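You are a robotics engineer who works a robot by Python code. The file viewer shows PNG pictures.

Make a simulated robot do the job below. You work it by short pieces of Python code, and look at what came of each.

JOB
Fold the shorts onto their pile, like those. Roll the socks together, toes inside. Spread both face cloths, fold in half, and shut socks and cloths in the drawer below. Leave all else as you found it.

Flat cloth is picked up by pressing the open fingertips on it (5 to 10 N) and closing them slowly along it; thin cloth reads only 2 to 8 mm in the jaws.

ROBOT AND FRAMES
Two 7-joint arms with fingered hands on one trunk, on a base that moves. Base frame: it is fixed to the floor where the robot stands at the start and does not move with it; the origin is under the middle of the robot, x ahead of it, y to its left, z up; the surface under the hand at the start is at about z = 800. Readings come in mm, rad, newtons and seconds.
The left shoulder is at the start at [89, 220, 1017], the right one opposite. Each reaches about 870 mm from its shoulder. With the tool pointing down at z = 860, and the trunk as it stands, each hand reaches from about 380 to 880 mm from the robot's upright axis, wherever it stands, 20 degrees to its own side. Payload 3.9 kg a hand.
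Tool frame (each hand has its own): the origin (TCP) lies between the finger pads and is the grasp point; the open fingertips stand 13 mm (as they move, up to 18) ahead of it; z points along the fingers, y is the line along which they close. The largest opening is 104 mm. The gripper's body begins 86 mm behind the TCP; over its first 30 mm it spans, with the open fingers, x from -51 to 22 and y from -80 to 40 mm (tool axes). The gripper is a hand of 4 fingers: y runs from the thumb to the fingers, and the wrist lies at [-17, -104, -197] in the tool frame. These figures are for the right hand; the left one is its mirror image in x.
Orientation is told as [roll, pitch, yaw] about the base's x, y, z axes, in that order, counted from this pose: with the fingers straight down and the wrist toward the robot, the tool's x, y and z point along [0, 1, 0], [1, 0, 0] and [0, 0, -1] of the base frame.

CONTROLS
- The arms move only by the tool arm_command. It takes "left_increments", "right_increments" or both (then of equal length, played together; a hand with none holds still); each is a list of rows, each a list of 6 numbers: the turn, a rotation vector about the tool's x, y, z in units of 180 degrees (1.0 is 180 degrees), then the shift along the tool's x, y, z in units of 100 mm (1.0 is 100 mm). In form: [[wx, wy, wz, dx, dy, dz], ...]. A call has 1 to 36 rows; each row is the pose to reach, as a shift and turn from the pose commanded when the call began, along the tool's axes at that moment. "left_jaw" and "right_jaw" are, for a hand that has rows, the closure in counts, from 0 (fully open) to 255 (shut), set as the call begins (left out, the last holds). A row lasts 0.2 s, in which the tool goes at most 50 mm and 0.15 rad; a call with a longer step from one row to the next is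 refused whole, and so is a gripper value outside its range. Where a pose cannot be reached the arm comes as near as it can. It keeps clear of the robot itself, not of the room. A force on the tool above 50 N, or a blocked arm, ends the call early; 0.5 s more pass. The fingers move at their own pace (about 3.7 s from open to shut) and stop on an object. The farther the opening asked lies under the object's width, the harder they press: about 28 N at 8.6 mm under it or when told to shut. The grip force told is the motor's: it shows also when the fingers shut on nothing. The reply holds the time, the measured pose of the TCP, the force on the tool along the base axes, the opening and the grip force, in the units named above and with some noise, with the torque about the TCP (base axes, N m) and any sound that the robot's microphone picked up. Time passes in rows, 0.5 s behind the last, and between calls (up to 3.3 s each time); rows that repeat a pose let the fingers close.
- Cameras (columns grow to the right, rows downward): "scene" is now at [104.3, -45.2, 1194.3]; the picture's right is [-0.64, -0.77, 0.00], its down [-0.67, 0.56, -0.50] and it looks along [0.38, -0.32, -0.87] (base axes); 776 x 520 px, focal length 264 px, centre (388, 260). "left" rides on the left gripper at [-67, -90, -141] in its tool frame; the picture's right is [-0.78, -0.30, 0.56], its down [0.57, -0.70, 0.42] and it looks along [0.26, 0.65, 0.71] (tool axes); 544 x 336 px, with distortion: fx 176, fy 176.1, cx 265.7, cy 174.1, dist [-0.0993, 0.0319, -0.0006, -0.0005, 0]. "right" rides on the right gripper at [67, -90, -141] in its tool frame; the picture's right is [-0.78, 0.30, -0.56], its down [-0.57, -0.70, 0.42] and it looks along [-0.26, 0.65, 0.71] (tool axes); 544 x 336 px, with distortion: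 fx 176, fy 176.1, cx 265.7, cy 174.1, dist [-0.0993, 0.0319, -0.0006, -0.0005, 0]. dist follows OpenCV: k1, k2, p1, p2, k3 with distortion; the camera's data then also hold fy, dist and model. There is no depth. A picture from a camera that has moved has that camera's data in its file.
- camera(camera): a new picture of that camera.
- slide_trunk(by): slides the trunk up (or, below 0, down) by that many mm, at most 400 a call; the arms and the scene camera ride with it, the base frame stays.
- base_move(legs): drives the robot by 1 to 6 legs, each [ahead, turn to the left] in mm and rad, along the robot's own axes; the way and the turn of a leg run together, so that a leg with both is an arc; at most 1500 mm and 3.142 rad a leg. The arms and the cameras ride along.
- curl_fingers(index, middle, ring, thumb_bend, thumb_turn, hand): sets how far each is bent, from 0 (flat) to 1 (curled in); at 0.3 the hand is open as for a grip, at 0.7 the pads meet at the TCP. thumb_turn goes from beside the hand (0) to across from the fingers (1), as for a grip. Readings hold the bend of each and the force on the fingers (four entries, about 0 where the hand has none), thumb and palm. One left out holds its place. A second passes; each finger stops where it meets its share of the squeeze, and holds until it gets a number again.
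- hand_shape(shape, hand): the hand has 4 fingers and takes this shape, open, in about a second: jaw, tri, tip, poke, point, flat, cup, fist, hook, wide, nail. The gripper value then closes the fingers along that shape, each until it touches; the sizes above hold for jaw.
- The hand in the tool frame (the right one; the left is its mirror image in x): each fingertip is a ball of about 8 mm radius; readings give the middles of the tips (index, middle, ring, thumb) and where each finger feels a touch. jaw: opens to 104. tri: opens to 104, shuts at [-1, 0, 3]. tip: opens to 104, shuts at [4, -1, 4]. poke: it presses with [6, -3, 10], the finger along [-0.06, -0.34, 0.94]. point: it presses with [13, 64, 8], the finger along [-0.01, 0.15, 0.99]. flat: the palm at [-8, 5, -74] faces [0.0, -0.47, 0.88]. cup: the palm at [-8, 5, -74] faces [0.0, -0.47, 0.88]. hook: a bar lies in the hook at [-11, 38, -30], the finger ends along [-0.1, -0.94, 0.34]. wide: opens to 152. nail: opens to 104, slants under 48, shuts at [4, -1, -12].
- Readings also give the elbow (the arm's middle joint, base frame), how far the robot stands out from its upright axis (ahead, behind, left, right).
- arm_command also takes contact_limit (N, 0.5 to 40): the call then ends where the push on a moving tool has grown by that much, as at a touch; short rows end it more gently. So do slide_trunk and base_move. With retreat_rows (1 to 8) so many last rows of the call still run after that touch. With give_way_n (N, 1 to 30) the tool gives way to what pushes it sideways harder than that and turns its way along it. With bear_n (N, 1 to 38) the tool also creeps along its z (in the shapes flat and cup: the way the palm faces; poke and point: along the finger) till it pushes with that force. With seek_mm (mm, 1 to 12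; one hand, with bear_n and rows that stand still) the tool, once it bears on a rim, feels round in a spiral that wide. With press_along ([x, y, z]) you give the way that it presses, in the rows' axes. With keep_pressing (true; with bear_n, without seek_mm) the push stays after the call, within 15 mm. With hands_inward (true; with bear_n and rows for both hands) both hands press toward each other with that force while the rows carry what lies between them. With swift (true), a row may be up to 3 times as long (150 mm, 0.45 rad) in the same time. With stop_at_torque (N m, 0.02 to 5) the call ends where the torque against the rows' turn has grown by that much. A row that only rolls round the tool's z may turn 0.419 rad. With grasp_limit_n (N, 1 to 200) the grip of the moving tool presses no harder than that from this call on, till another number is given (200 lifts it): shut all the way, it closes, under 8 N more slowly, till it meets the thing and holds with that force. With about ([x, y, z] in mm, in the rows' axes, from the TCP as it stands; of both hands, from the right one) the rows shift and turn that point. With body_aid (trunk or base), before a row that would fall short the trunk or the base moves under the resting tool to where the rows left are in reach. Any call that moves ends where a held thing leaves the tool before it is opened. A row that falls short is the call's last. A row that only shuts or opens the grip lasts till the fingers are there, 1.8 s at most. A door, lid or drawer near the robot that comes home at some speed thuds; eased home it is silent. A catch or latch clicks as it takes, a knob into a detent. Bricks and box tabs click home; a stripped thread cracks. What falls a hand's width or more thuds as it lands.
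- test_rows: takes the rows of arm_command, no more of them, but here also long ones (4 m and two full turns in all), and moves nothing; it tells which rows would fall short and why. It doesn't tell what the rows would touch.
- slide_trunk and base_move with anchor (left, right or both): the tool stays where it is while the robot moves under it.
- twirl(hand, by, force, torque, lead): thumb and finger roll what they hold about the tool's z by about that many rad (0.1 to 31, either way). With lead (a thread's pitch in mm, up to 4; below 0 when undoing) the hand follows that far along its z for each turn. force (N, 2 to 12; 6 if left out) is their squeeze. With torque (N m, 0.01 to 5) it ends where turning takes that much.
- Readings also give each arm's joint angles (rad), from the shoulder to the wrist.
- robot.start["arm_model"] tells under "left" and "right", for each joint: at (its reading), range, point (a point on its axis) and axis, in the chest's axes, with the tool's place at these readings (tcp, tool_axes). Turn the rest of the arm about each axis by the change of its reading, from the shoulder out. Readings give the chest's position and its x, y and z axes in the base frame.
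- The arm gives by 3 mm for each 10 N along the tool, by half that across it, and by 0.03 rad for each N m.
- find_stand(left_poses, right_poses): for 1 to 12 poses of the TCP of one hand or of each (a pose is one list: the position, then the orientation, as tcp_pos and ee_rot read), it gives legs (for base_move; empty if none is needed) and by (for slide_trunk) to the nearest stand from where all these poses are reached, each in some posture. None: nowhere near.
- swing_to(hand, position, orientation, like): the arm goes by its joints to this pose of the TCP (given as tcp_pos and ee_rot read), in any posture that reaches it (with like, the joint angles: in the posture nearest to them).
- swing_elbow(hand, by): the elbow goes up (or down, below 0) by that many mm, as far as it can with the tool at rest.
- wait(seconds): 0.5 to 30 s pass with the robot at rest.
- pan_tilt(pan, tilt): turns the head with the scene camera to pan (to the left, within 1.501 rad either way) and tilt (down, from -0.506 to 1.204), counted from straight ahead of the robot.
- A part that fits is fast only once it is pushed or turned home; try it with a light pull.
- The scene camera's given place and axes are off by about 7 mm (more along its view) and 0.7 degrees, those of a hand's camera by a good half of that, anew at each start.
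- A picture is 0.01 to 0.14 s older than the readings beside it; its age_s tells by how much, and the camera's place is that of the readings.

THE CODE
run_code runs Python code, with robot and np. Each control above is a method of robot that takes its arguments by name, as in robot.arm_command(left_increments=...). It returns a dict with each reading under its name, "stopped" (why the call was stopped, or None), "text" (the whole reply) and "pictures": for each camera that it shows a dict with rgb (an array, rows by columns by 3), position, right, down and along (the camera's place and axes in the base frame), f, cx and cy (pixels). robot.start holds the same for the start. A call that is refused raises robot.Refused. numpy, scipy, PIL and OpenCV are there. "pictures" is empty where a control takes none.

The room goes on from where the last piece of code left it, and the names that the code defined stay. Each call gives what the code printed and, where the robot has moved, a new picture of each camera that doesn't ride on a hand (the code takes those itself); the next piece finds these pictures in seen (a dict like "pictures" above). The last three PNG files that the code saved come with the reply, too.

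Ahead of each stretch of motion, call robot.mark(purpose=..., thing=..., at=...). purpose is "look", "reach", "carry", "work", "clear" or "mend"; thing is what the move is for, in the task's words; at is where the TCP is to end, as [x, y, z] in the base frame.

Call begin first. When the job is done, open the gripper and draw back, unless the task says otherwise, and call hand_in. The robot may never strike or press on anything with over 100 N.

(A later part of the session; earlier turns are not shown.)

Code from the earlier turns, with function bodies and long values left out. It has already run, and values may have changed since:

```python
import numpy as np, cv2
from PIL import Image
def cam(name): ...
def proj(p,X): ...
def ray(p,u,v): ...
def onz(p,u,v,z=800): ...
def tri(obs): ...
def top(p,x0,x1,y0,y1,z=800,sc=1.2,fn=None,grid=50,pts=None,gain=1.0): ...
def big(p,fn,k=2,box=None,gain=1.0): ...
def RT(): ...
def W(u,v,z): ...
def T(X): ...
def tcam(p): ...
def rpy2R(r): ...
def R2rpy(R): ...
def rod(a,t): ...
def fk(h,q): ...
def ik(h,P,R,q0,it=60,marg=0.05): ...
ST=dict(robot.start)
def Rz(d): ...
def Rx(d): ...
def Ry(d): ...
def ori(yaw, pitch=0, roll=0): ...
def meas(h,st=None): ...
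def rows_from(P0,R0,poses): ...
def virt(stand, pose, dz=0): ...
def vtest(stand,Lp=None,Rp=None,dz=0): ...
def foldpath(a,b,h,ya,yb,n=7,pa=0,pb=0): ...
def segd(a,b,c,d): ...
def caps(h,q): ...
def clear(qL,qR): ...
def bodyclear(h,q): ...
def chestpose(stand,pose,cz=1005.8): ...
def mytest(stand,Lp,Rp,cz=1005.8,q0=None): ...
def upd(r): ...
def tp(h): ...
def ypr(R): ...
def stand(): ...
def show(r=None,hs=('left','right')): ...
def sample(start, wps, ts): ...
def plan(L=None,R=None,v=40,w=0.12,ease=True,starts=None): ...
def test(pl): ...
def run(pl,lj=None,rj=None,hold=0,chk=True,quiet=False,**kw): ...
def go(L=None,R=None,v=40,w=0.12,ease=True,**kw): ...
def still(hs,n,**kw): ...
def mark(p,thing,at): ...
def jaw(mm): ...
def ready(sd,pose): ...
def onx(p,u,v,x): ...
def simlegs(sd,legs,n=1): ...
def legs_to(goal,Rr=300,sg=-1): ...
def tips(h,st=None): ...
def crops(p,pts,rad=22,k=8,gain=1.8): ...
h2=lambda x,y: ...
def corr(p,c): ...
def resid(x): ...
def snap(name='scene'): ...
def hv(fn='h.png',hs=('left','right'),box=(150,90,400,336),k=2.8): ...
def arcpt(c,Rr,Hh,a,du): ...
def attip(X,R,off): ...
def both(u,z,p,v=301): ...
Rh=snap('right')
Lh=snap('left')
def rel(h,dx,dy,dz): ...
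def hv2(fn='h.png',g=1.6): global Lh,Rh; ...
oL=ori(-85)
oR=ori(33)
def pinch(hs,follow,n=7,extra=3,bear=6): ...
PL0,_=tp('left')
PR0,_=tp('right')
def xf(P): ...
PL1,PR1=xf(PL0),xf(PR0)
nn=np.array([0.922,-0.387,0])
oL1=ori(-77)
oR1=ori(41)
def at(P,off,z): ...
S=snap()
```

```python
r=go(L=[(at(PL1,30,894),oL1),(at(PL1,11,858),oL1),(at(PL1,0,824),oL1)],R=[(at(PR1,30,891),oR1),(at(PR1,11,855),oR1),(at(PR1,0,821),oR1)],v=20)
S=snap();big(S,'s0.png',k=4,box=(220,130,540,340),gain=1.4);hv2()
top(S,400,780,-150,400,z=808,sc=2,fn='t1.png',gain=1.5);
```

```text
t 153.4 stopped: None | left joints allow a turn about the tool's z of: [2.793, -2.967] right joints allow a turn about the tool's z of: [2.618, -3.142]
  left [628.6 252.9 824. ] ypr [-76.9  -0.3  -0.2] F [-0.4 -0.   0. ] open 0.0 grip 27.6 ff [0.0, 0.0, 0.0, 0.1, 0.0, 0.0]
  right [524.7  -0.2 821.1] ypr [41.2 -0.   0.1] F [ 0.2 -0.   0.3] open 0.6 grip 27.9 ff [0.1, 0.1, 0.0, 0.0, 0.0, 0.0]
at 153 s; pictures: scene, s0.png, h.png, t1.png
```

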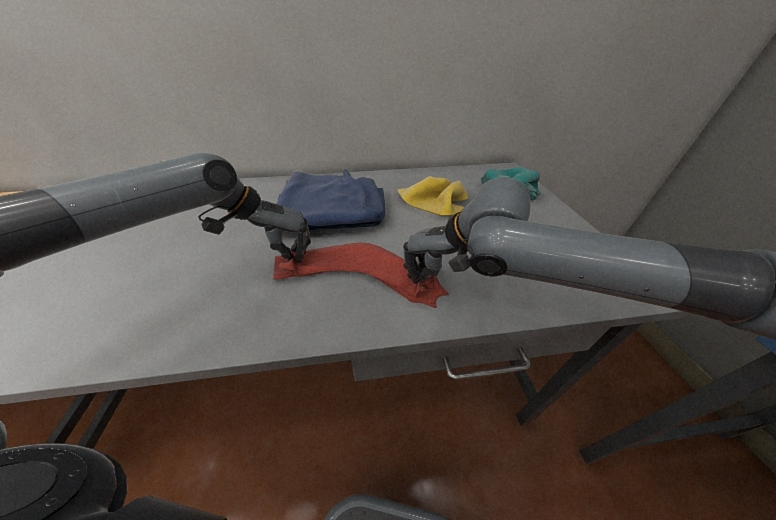

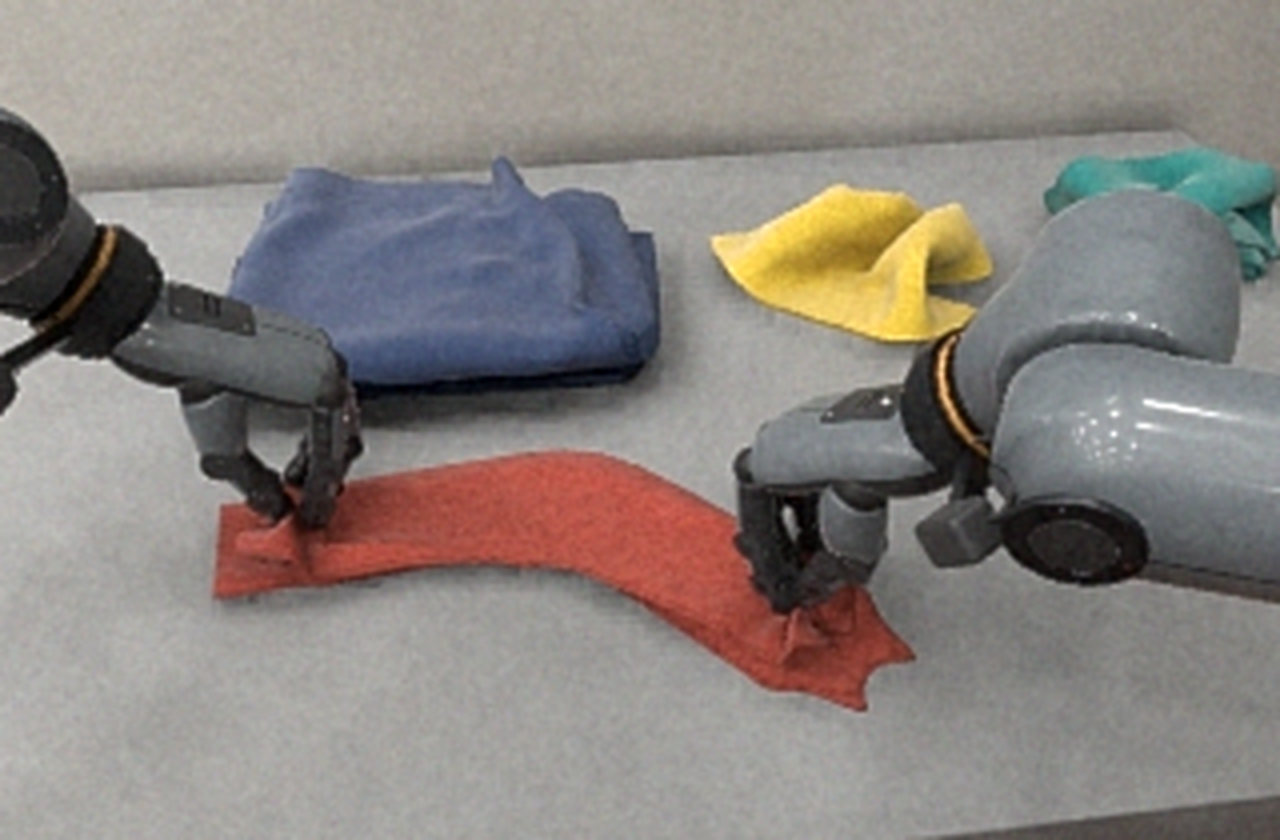

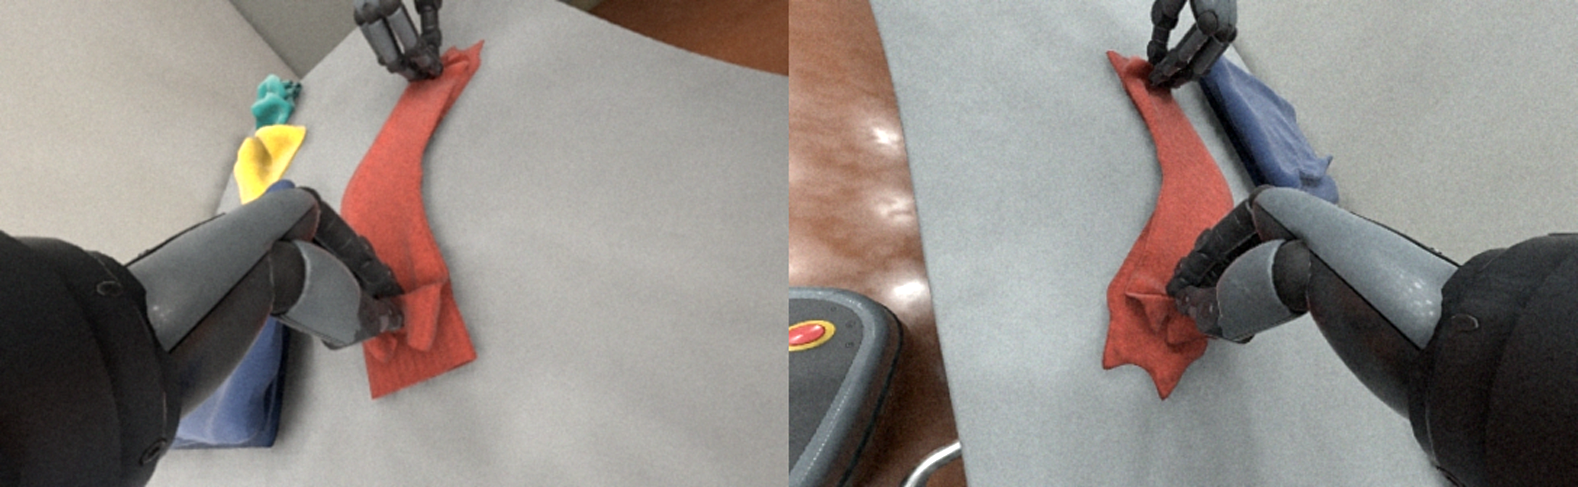

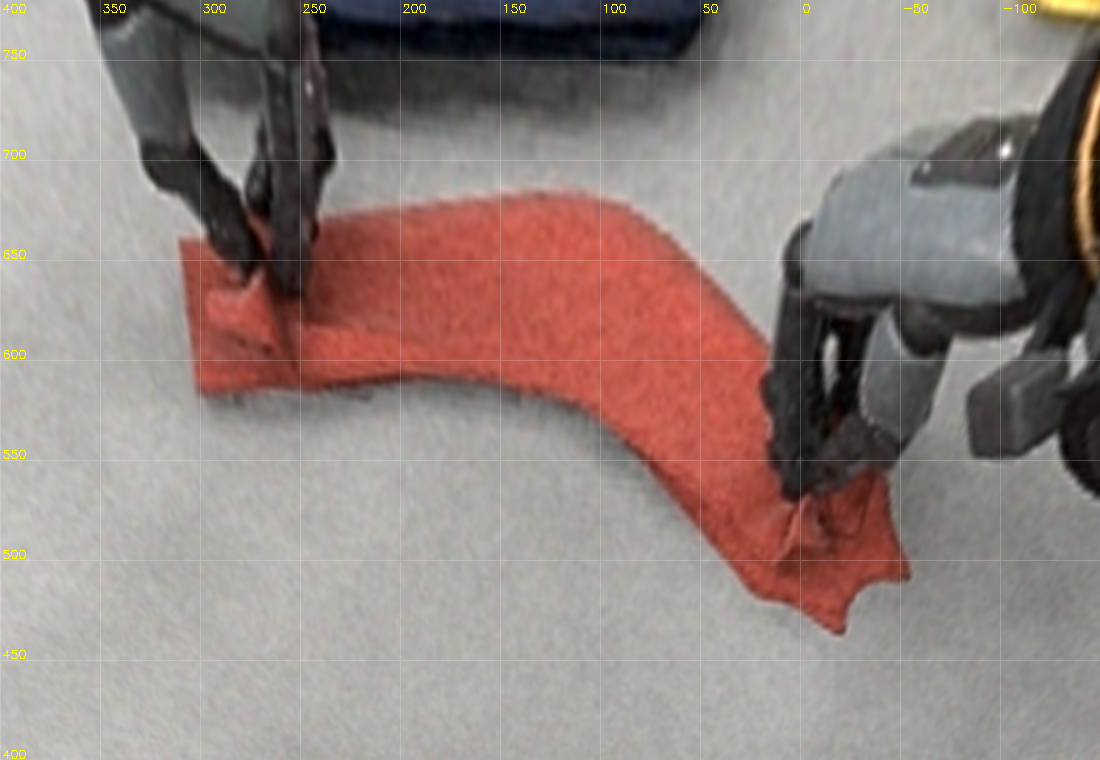

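```python
mark('clear','socks',[490,-30,860])
r=go(L=[(at(PL1,0,819),oL1)],R=[(at(PR1,0,815),oR1)],v=10,quiet=True)
A={h+'_increments':[[0,0,0,0,-20*min(1,(i+1)/8)/100,0] for i in range(9)] for h in('left','right')}
r=upd(robot.arm_command(**A,left_jaw=jaw(42),right_jaw=jaw(42),bear_n=2));show(r)
PL,_=tp('left');PR,_=tp('right')
r=go(L=[(PL+[0,0,25],oL1),([600,400,900],ori(-85))],R=[(PR+[0,0,25],oR1),([490,-32,862],oR1)],v=30,rj=jaw(60))
S=snap();big(S,'s0.png',k=5,box=(240,200,500,340),gain=1.4);hv2()
top(Rh,400,700,-150,200,z=808,sc=3,fn='t1.png',gain=1.6,pts=tips('right'));
```

```text
t 156.2 stopped: None | left joints allow a turn about the tool's z of: [2.793, -3.142] right joints allow a turn about the tool's z of: [2.443, -3.316]
  left [626.2 271.7 816.1] ypr [-76.9  -0.    0.3] F [-0.3 -0.3  0.6] open 41.2 grip 0.1 ff [0.0, 0.0, 0.1, 0.0, 0.0, 0.0]
  right [510.1 -13.  814.3] ypr [41.2 -0.2 -0.2] F [0.7 0.6 2.1] open 41.5 grip 0.0 ff [0.0, 0.1, 0.0, 0.1, 0.0, 0.0]
t 158.3 stopped: None | left joints allow a turn about the tool's z of: [1.047, -1.047] right joints allow a turn about the tool's z of: [2.967, -3.316]
  left [599.6 400.3 900.1] ypr [-85.    0.1  -0.1] F [-0.2  0.2 -0.2] open 41.2 grip 0.0 ff [0.0, 0.0, 0.0, 0.0, 0.0, 0.0]
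  right [490.1 -31.6 861. ] ypr [41.2  0.1  0.2] F [ 0.  -0.1  0.2] open 62.1 grip 0.0 ff [0.1, 0.1, 0.0, 0.0, 0.0, 0.1]
at 158 s; pictures: scene, s0.png, h.png, t1.png
```

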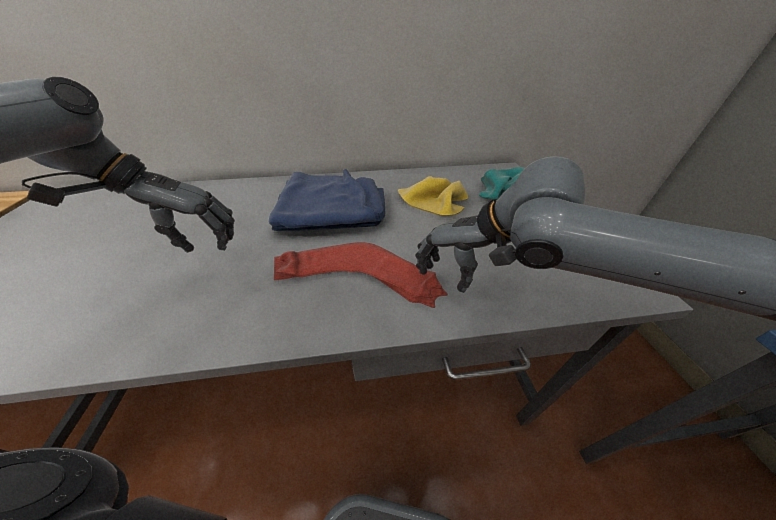

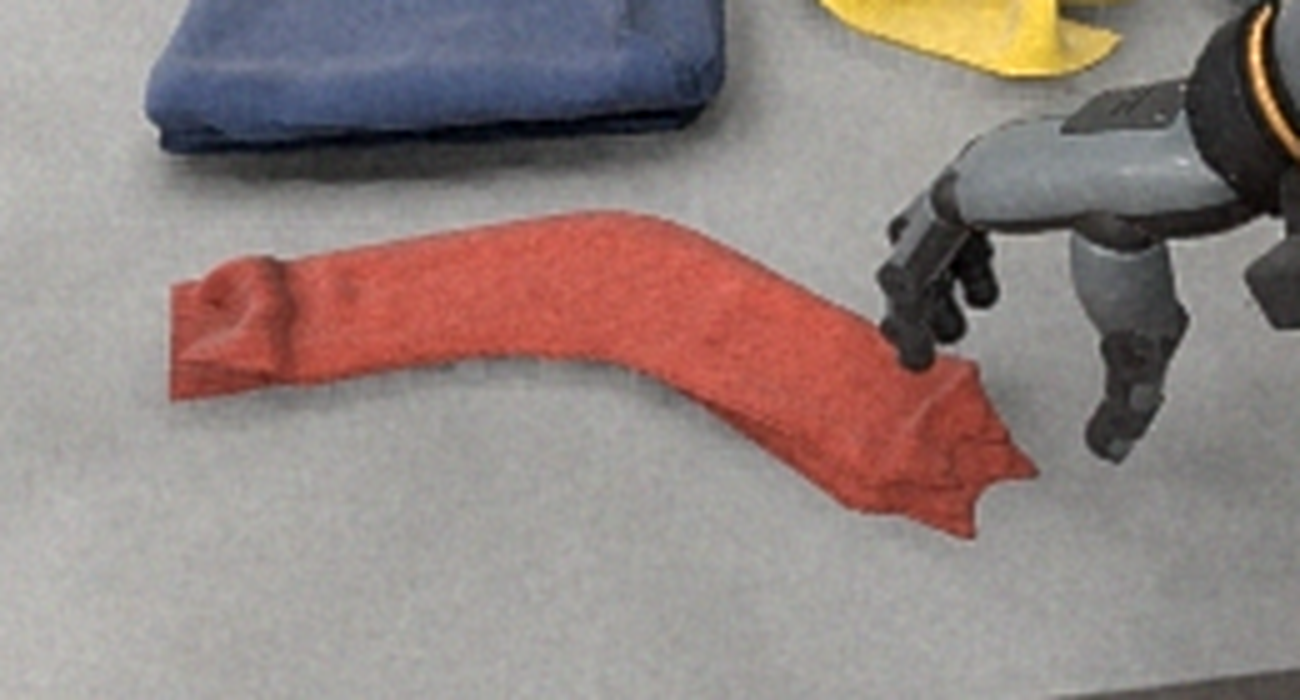

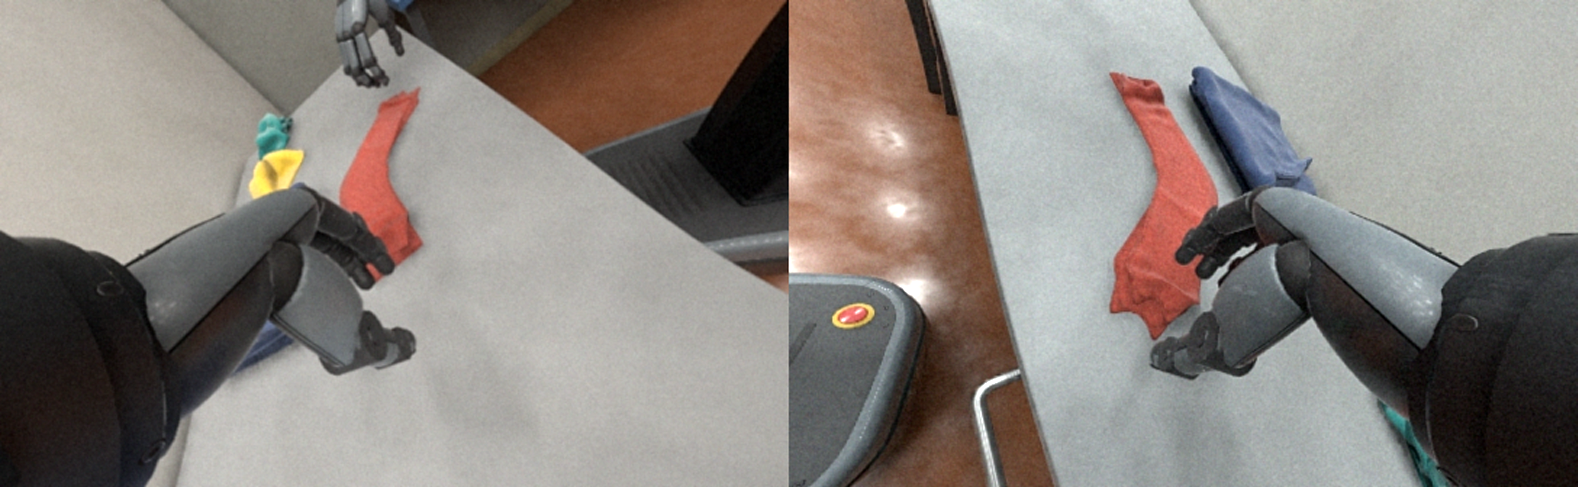

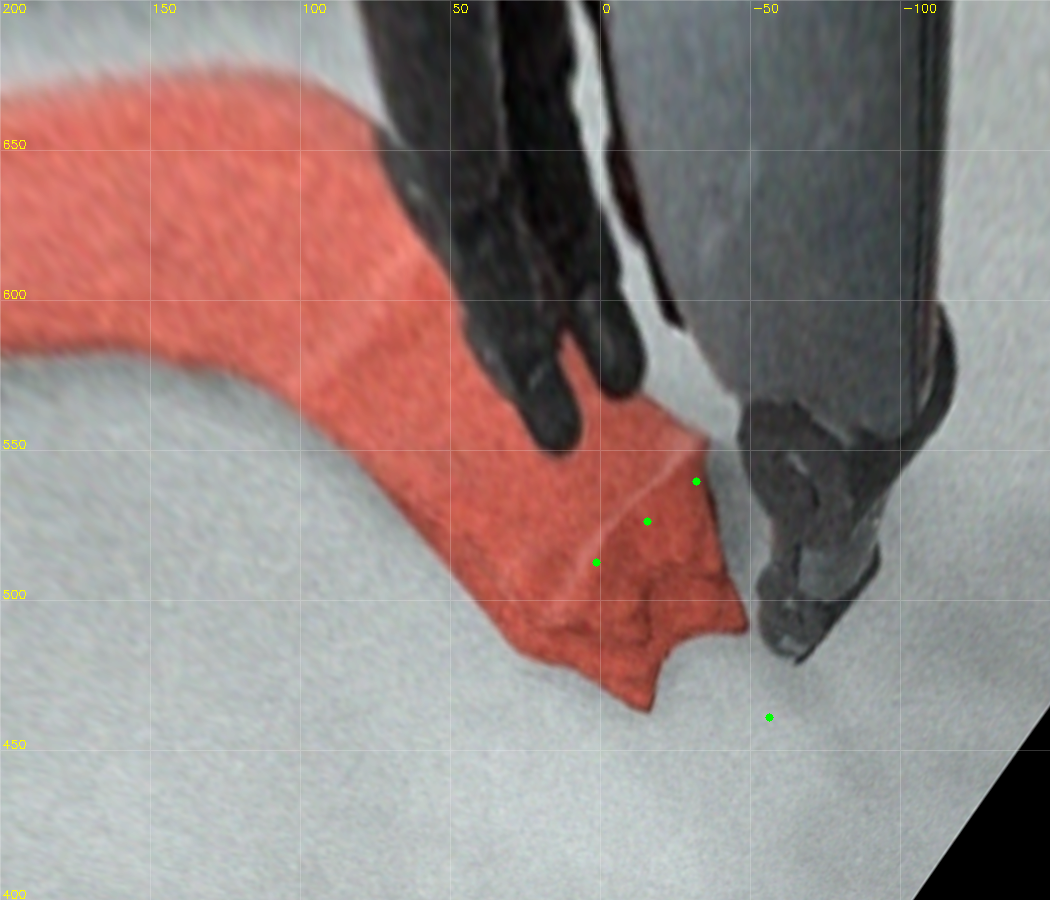

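```python
dF=np.array([np.cos(np.radians(41)),np.sin(np.radians(41)),0])
mark('work','socks',[560,40,832])
r=go(R=[([511,-5,840],oR1),([512,-4,818],oR1)],v=18,rj=jaw(43),quiet=True)
r=still(('right',),3,bear_n=7)
r=pinch(('right',),20,n=8,bear=7)
print(ST['right_fingertips'])
S=snap();big(S,'s0.png',k=6,box=(330,200,530,340),gain=1.4);Rh=snap('right');big(Rh,'r.png',k=5,box=(170,120,400,320),gain=1.7)
```

```text
t 160.9 stopped: None | right joints allow a turn about the tool's z of: [2.443, -3.316]
  right [512.5  -4.4 813.5] ypr [40.7  0.2 -0.3] F [-0.6 -0.   5.8] open 42.0 grip 0.1 ff [0.1, 0.1, 0.0, 0.0, 0.1, 0.0]
t 163.5 stopped: None | right joints allow a turn about the tool's z of: [2.618, -3.316]
  right [526.8   9.1 813.4] ypr [40.7  0.1 -0.3] F [-0.8 -0.9  6.8] open 0.0 grip 28.1 ff [0.0, 0.0, 0.0, 0.0, 0.1, 0.0]
[[7.1, 3.1, 4.7], [-11.0, 5.0, 4.3], [-29.3, -0.1, 1.2], [-0.8, -10.6, 3.9]]
at 164 s; pictures: scene, s0.png, r.png
```

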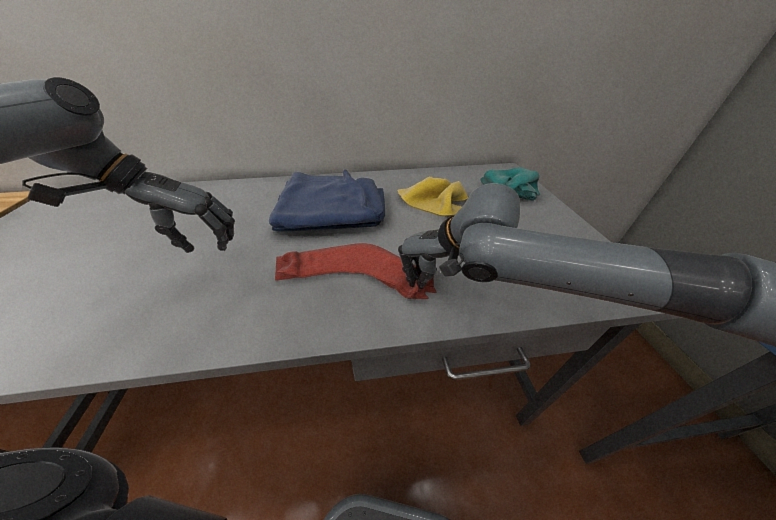

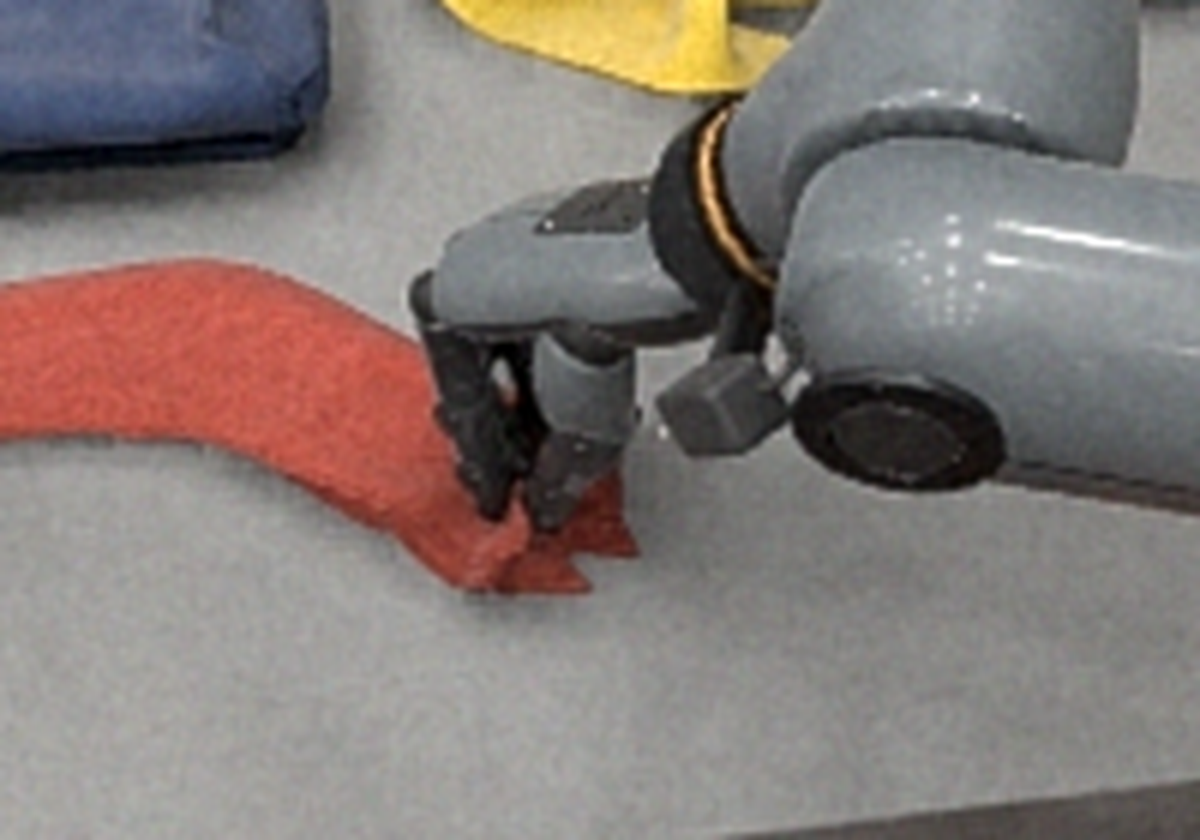

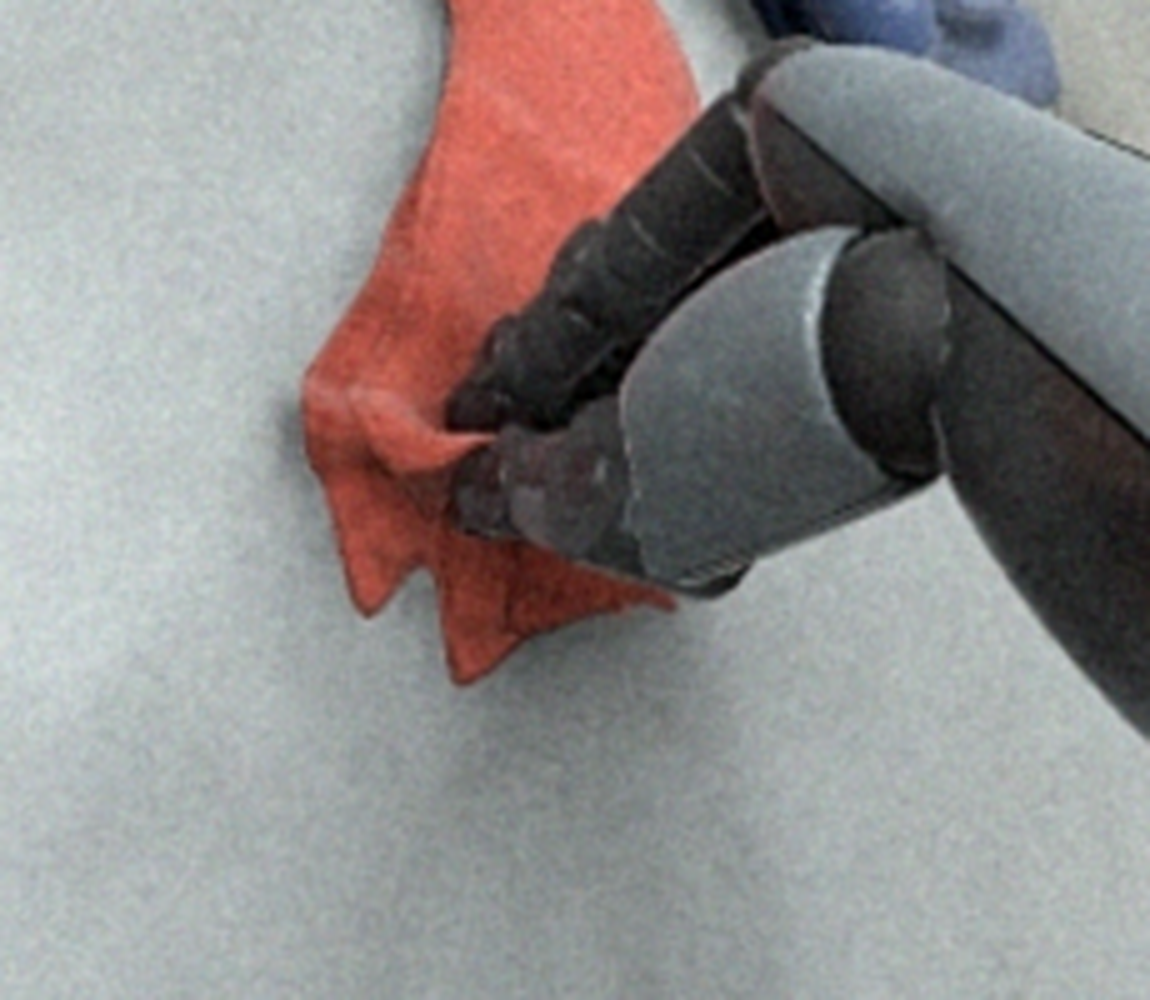

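```python
P0,_=tp('right')
def rv(box=(330,190,530,340)):
    global S,Rh,Lh
    S=snap();Rh=snap('right');Lh=snap('left')
    f=lambda p,b,k,g:cv2.resize(np.clip(p['rgb'][b[1]:b[3],b[0]:b[2]]*g,0,255).astype(np.uint8),None,fx=k,fy=k,interpolation=cv2.INTER_CUBIC)
    Image.fromarray(f(S,box,6,1.5)).save('s0.png');Image.fromarray(f(Rh,(130,60,400,336),4,1.7)).save('r.png')
r=go(R=[(P0+dF*4+[0,0,22],ori(41,-8)),(P0+dF*16+[0,0,36],ori(41,-22))],v=12)
rv()
```

```text
t 165.1 stopped: None | right joints allow a turn about the tool's z of: [2.269, -1.396]
  right [539.3  19.6 846.2] ypr [ 41.1 -22.4   0.1] F [ 0.4 -1.  -0.7] open 0.0 grip 27.8 ff [0.0, 0.0, 0.1, 0.0, 0.0, 0.0]
at 165 s; pictures: scene, s0.png, r.png
```

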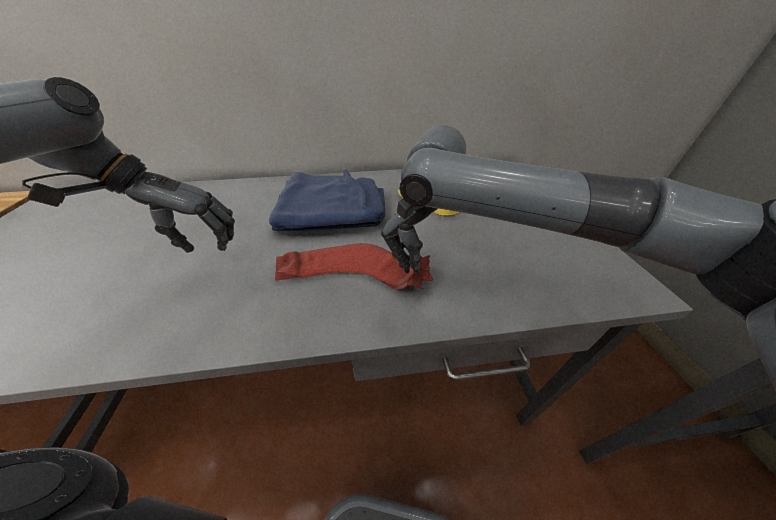

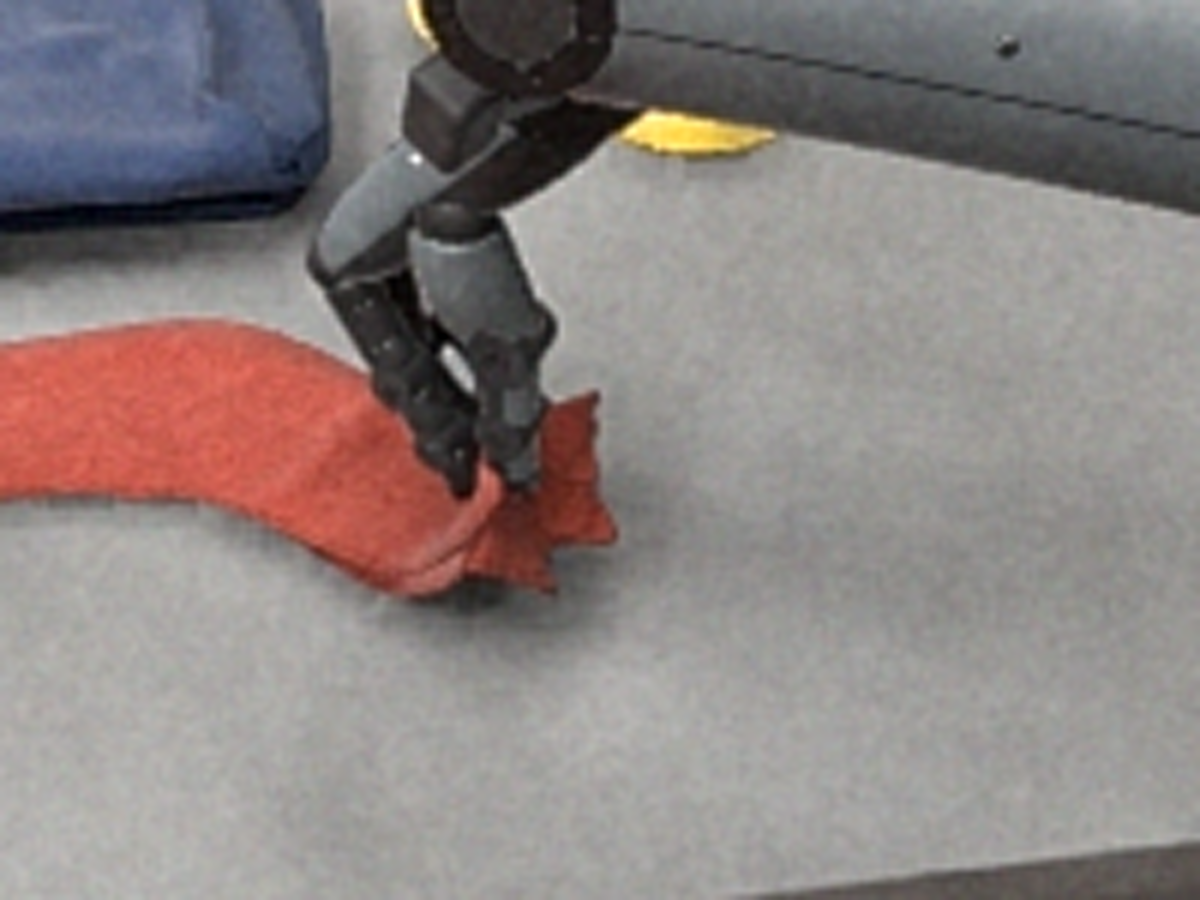

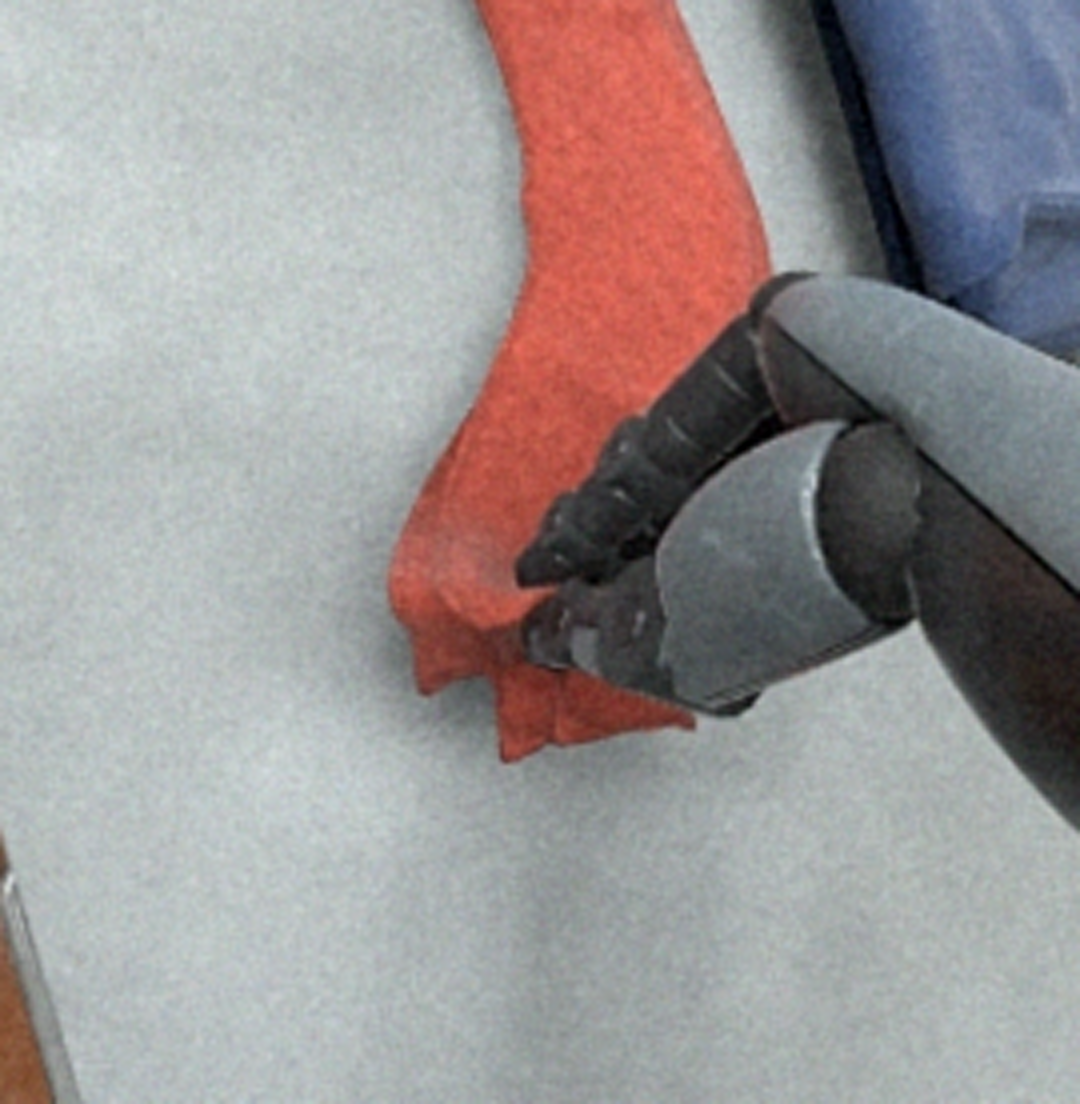

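```python
r=go(R=[(P0+dF*38+[0,0,38],ori(41,-38)),(P0+dF*64+[0,0,18],ori(41,-50))],v=12)
rv()
```

```text
t 167.0 stopped: None | right joints allow a turn about the tool's z of: [0.873, 0.0]
  right [574.7  50.1 830.9] ypr [ 41.2 -49.8   0.2] F [ 0.5 -1.4 -1.1] open 0.0 grip 28.7 ff [0.1, 0.0, 0.1, 0.0, 0.0, 0.0]
at 169 s; pictures: scene, s0.png, r.png
```

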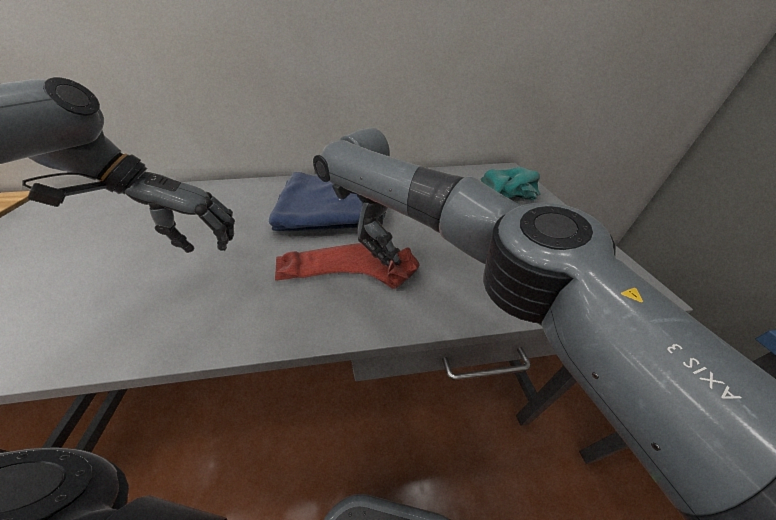

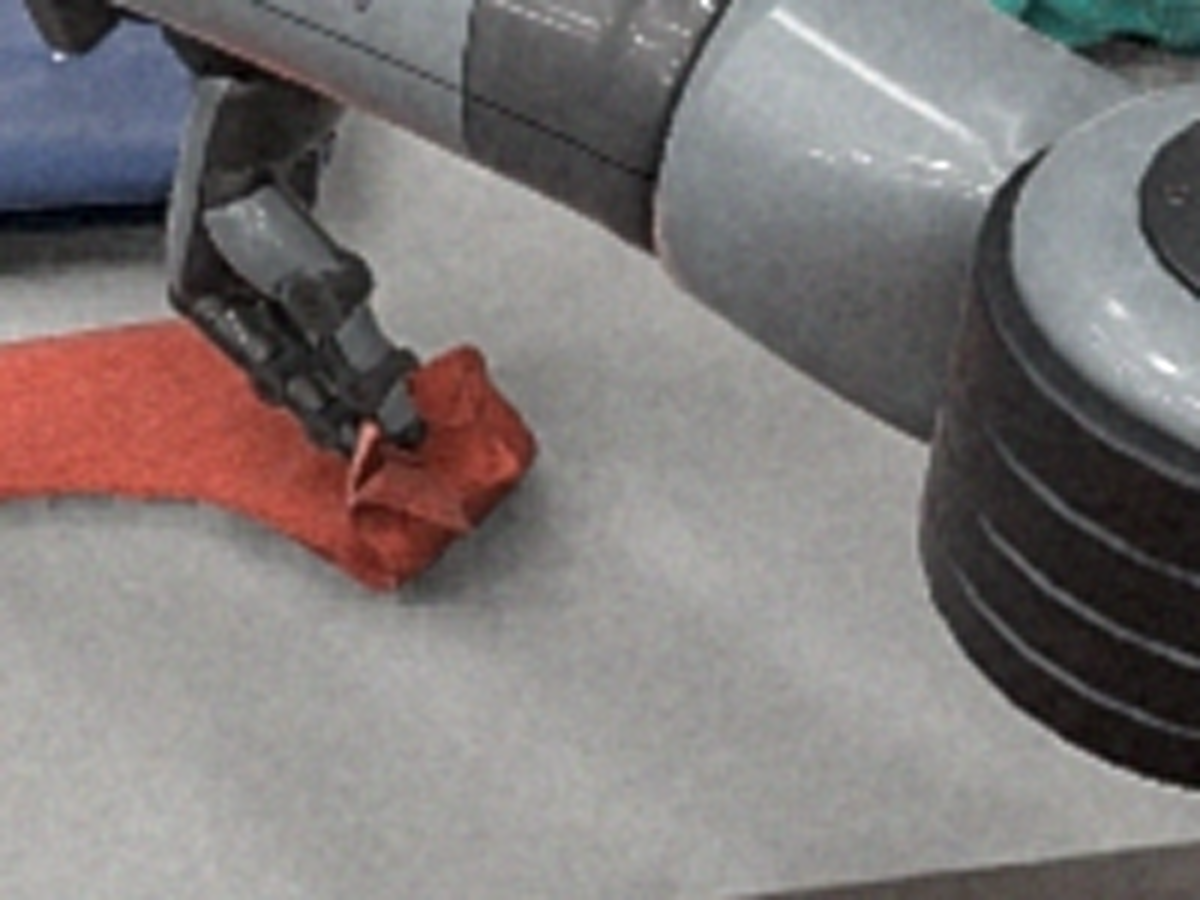

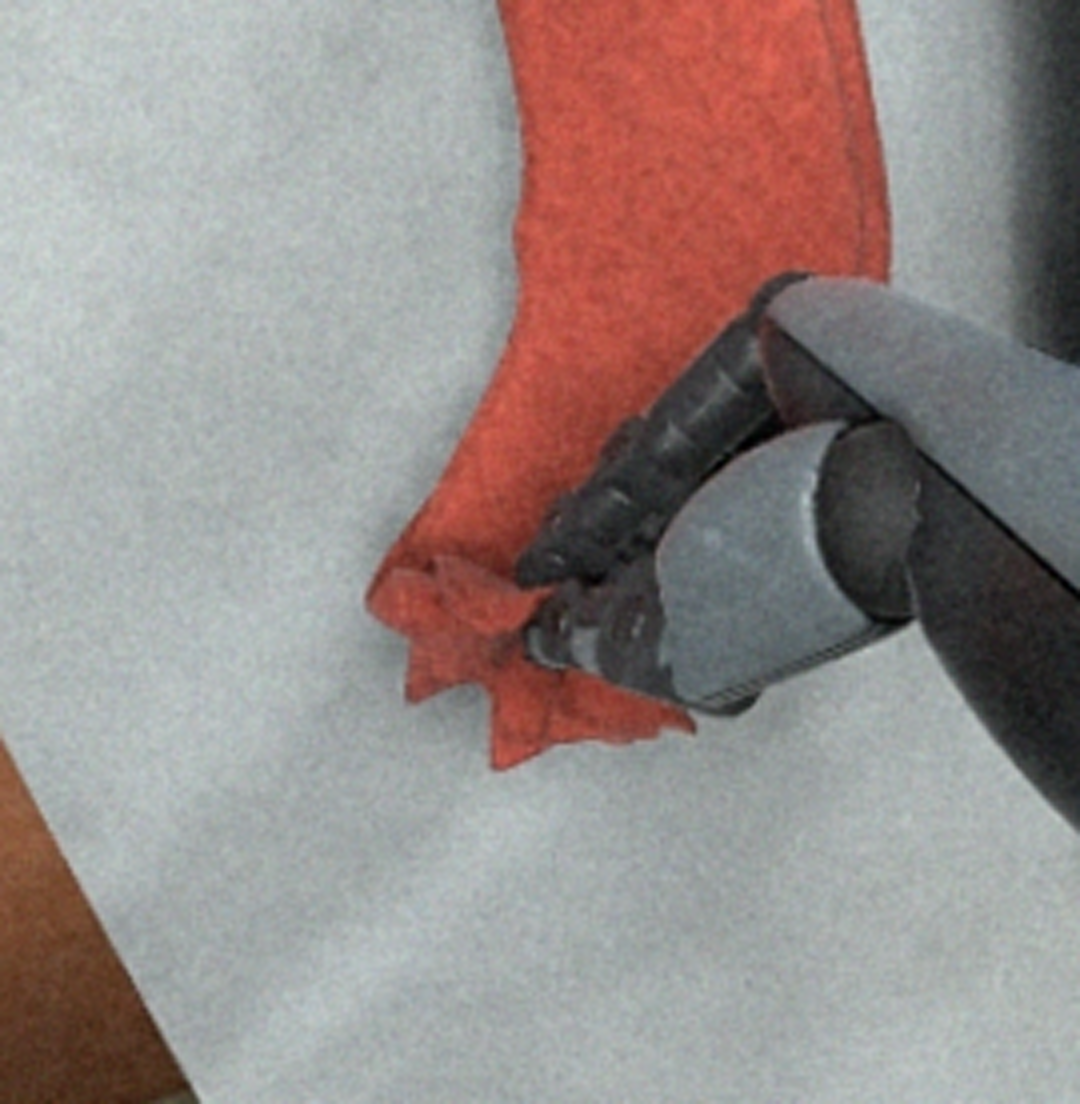

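```python
r=go(R=[rel('right',0,-4,-3)],v=2,ease=False,rj=jaw(16),hold=1,quiet=True)
w1=rel('right',0,-8,-35)
r=go(R=[w1,([560,40,895],ori(41,-15)),([520,5,880],ori(41,0))],v=25,rj=jaw(60))
rv();top(S,450,750,-100,350,z=812,sc=2.5,fn='t1.png',gain=1.5);
```

```text
Traceback (most recent call last):
  File "code61", line 4, in <module>
    r=go(R=[w1,([560,40,895],ori(41,-15)),([520,5,880],ori(41,0))],v=25,rj=jaw(60))
  File "code8", line 70, in go
    def go(L=None,R=None,v=40,w=0.12,ease=True,**kw): return run(plan(L,R,v,w,ease),**kw)
                                                             ~~~^^^^^^^^^^^^^^^^^^^^^^^^^
  File "code8", line 60, in run
    if 'every row is in reach' not in t: raise RuntimeError(t)
                                         ^^^^^^^^^^^^^^^^^^^^^
RuntimeError: right hand would fall short: row 1, 2, 3 (row 1: the arm would meet the robot's body; short by 4.0 mm and 0.0 rad; another posture of the arm reaches the last pose; with body_aid the robot looks for a place from which the rows are in reach)
at 170 s; pictures: scene
```

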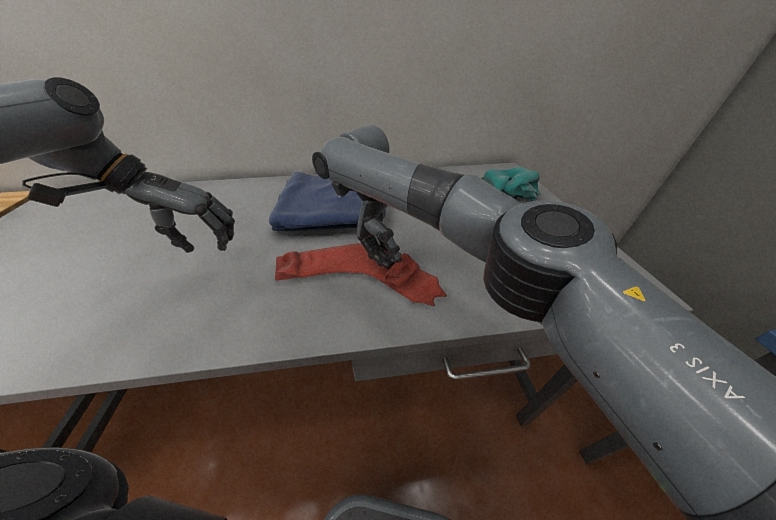

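```python
rv((330,190,530,340));show()
```

```text
left [599.8 400.2 899.9] ypr [-85.   -0.   -0.1] F [-0.2 -0.3  0.1] open 41.2 grip 0.0 ff [0.0, 0.1, 0.1, 0.0, 0.0, 0.1]
  right [575.   50.6 836. ] ypr [ 41.2 -49.7   0.1] F [ 0.5 -1.7 -1.4] open 17.7 grip 0.1 ff [0.0, 0.0, 0.1, 0.0, 0.1, 0.0]
at 170 s; pictures: s0.png, r.png
```

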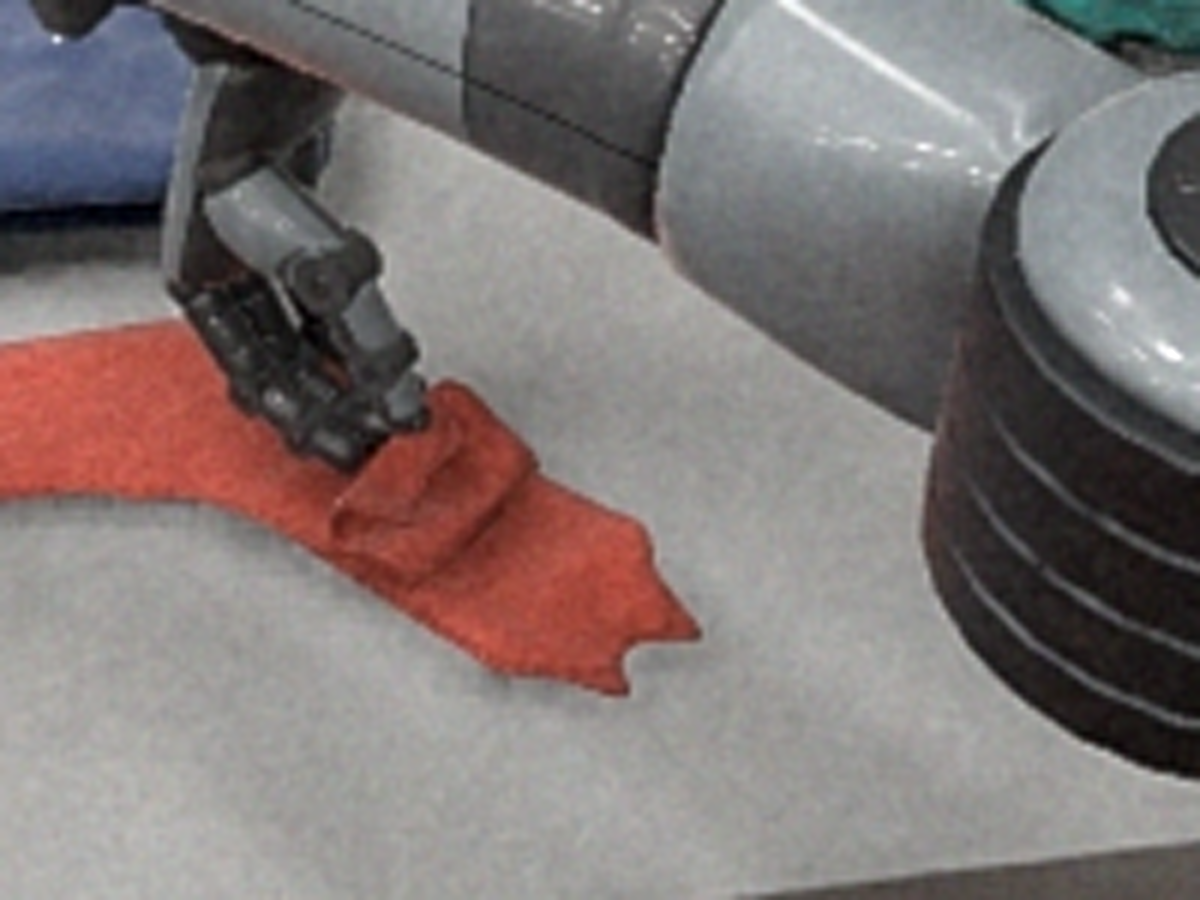

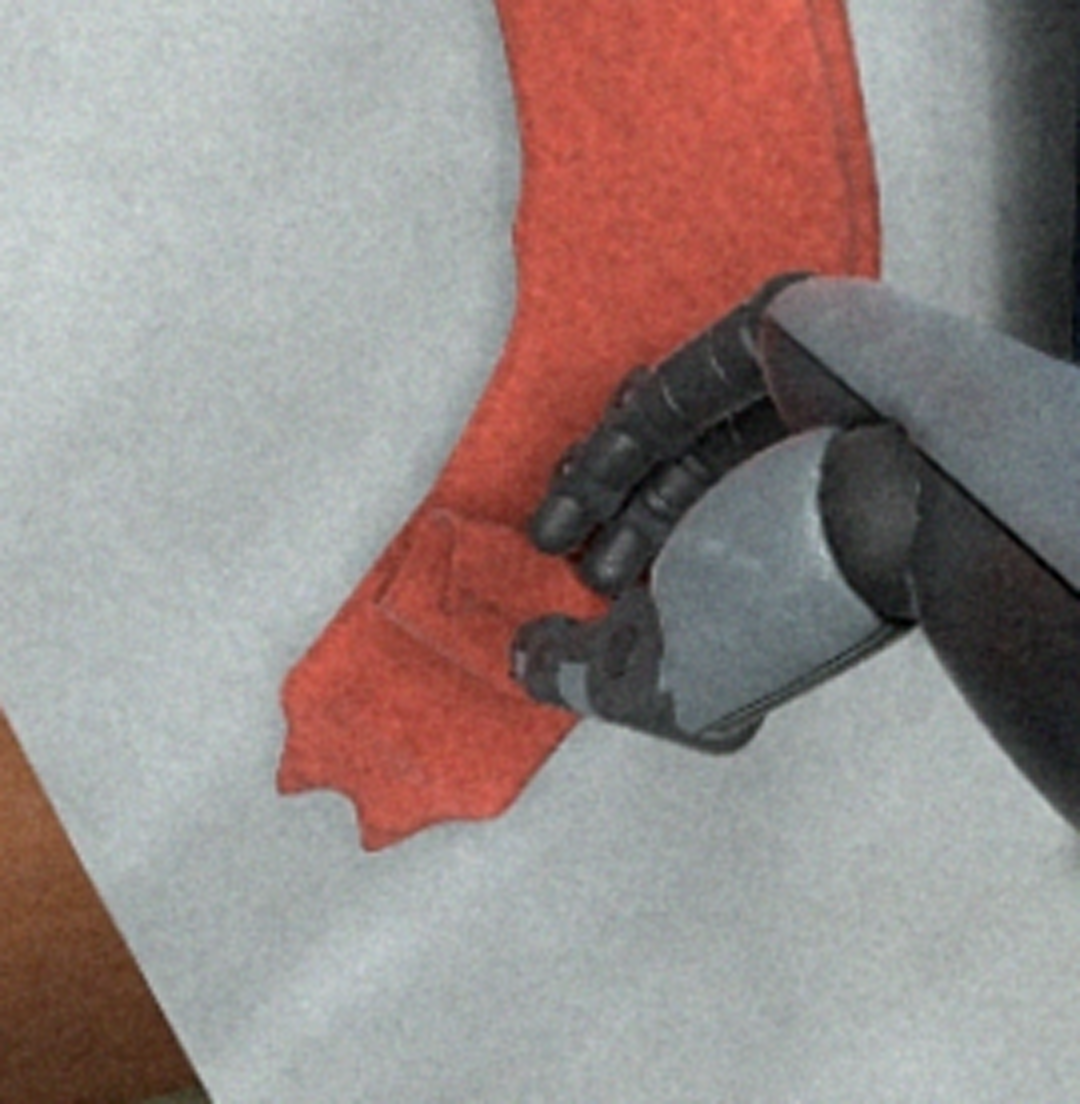

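```python
P,R=tp('right')
mark('mend','socks',[500,-15,870])
r=go(R=[(P+dF*2+[0,0,22],ori(41,-38)),([550,30,885],ori(41,-15)),([505,-10,875],ori(41,0))],v=25,rj=jaw(30))
r=upd(robot.base_move(legs=[[-20,0.33]],anchor='both'));show(r);print(stand())
r=upd(robot.pan_tilt(pan=-0.1,tilt=0.75))
rv((330,190,530,340));top(Rh,420,720,-120,200,z=808,sc=3,fn='t1.png',gain=1.6,pts=tips('right'));
```

```text
t 172.1 stopped: None | right joints allow a turn about the tool's z of: [2.967, -3.316]
  right [505.1 -10.2 875.1] ypr [40.9 -0.2  0. ] F [ 0.6 -0.1  0. ] open 30.4 grip 0.2 ff [0.0, 0.0, 0.0, 0.1, 0.1, 0.0]
t 175.6 stopped: None | 
  left [600.6 398.3 900.2] ypr [-85.2  -0.1  -0.2] F [-0.3  0.1 -0.2] open 41.2 grip 0.0 ff [0.0, 0.1, 0.0, 0.0, 0.0, 0.1]
  right [504.8 -11.8 875.4] ypr [40.9 -0.  -0.1] F [0.4 0.5 0.4] open 30.4 grip 0.0 ff [0.1, 0.1, 0.1, 0.0, 0.0, 0.0]
(np.float64(5.004783570788867), np.float64(144.96155401143284), -0.35693001960383985)
at 177 s; pictures: scene, s0.png, r.png, t1.png
```

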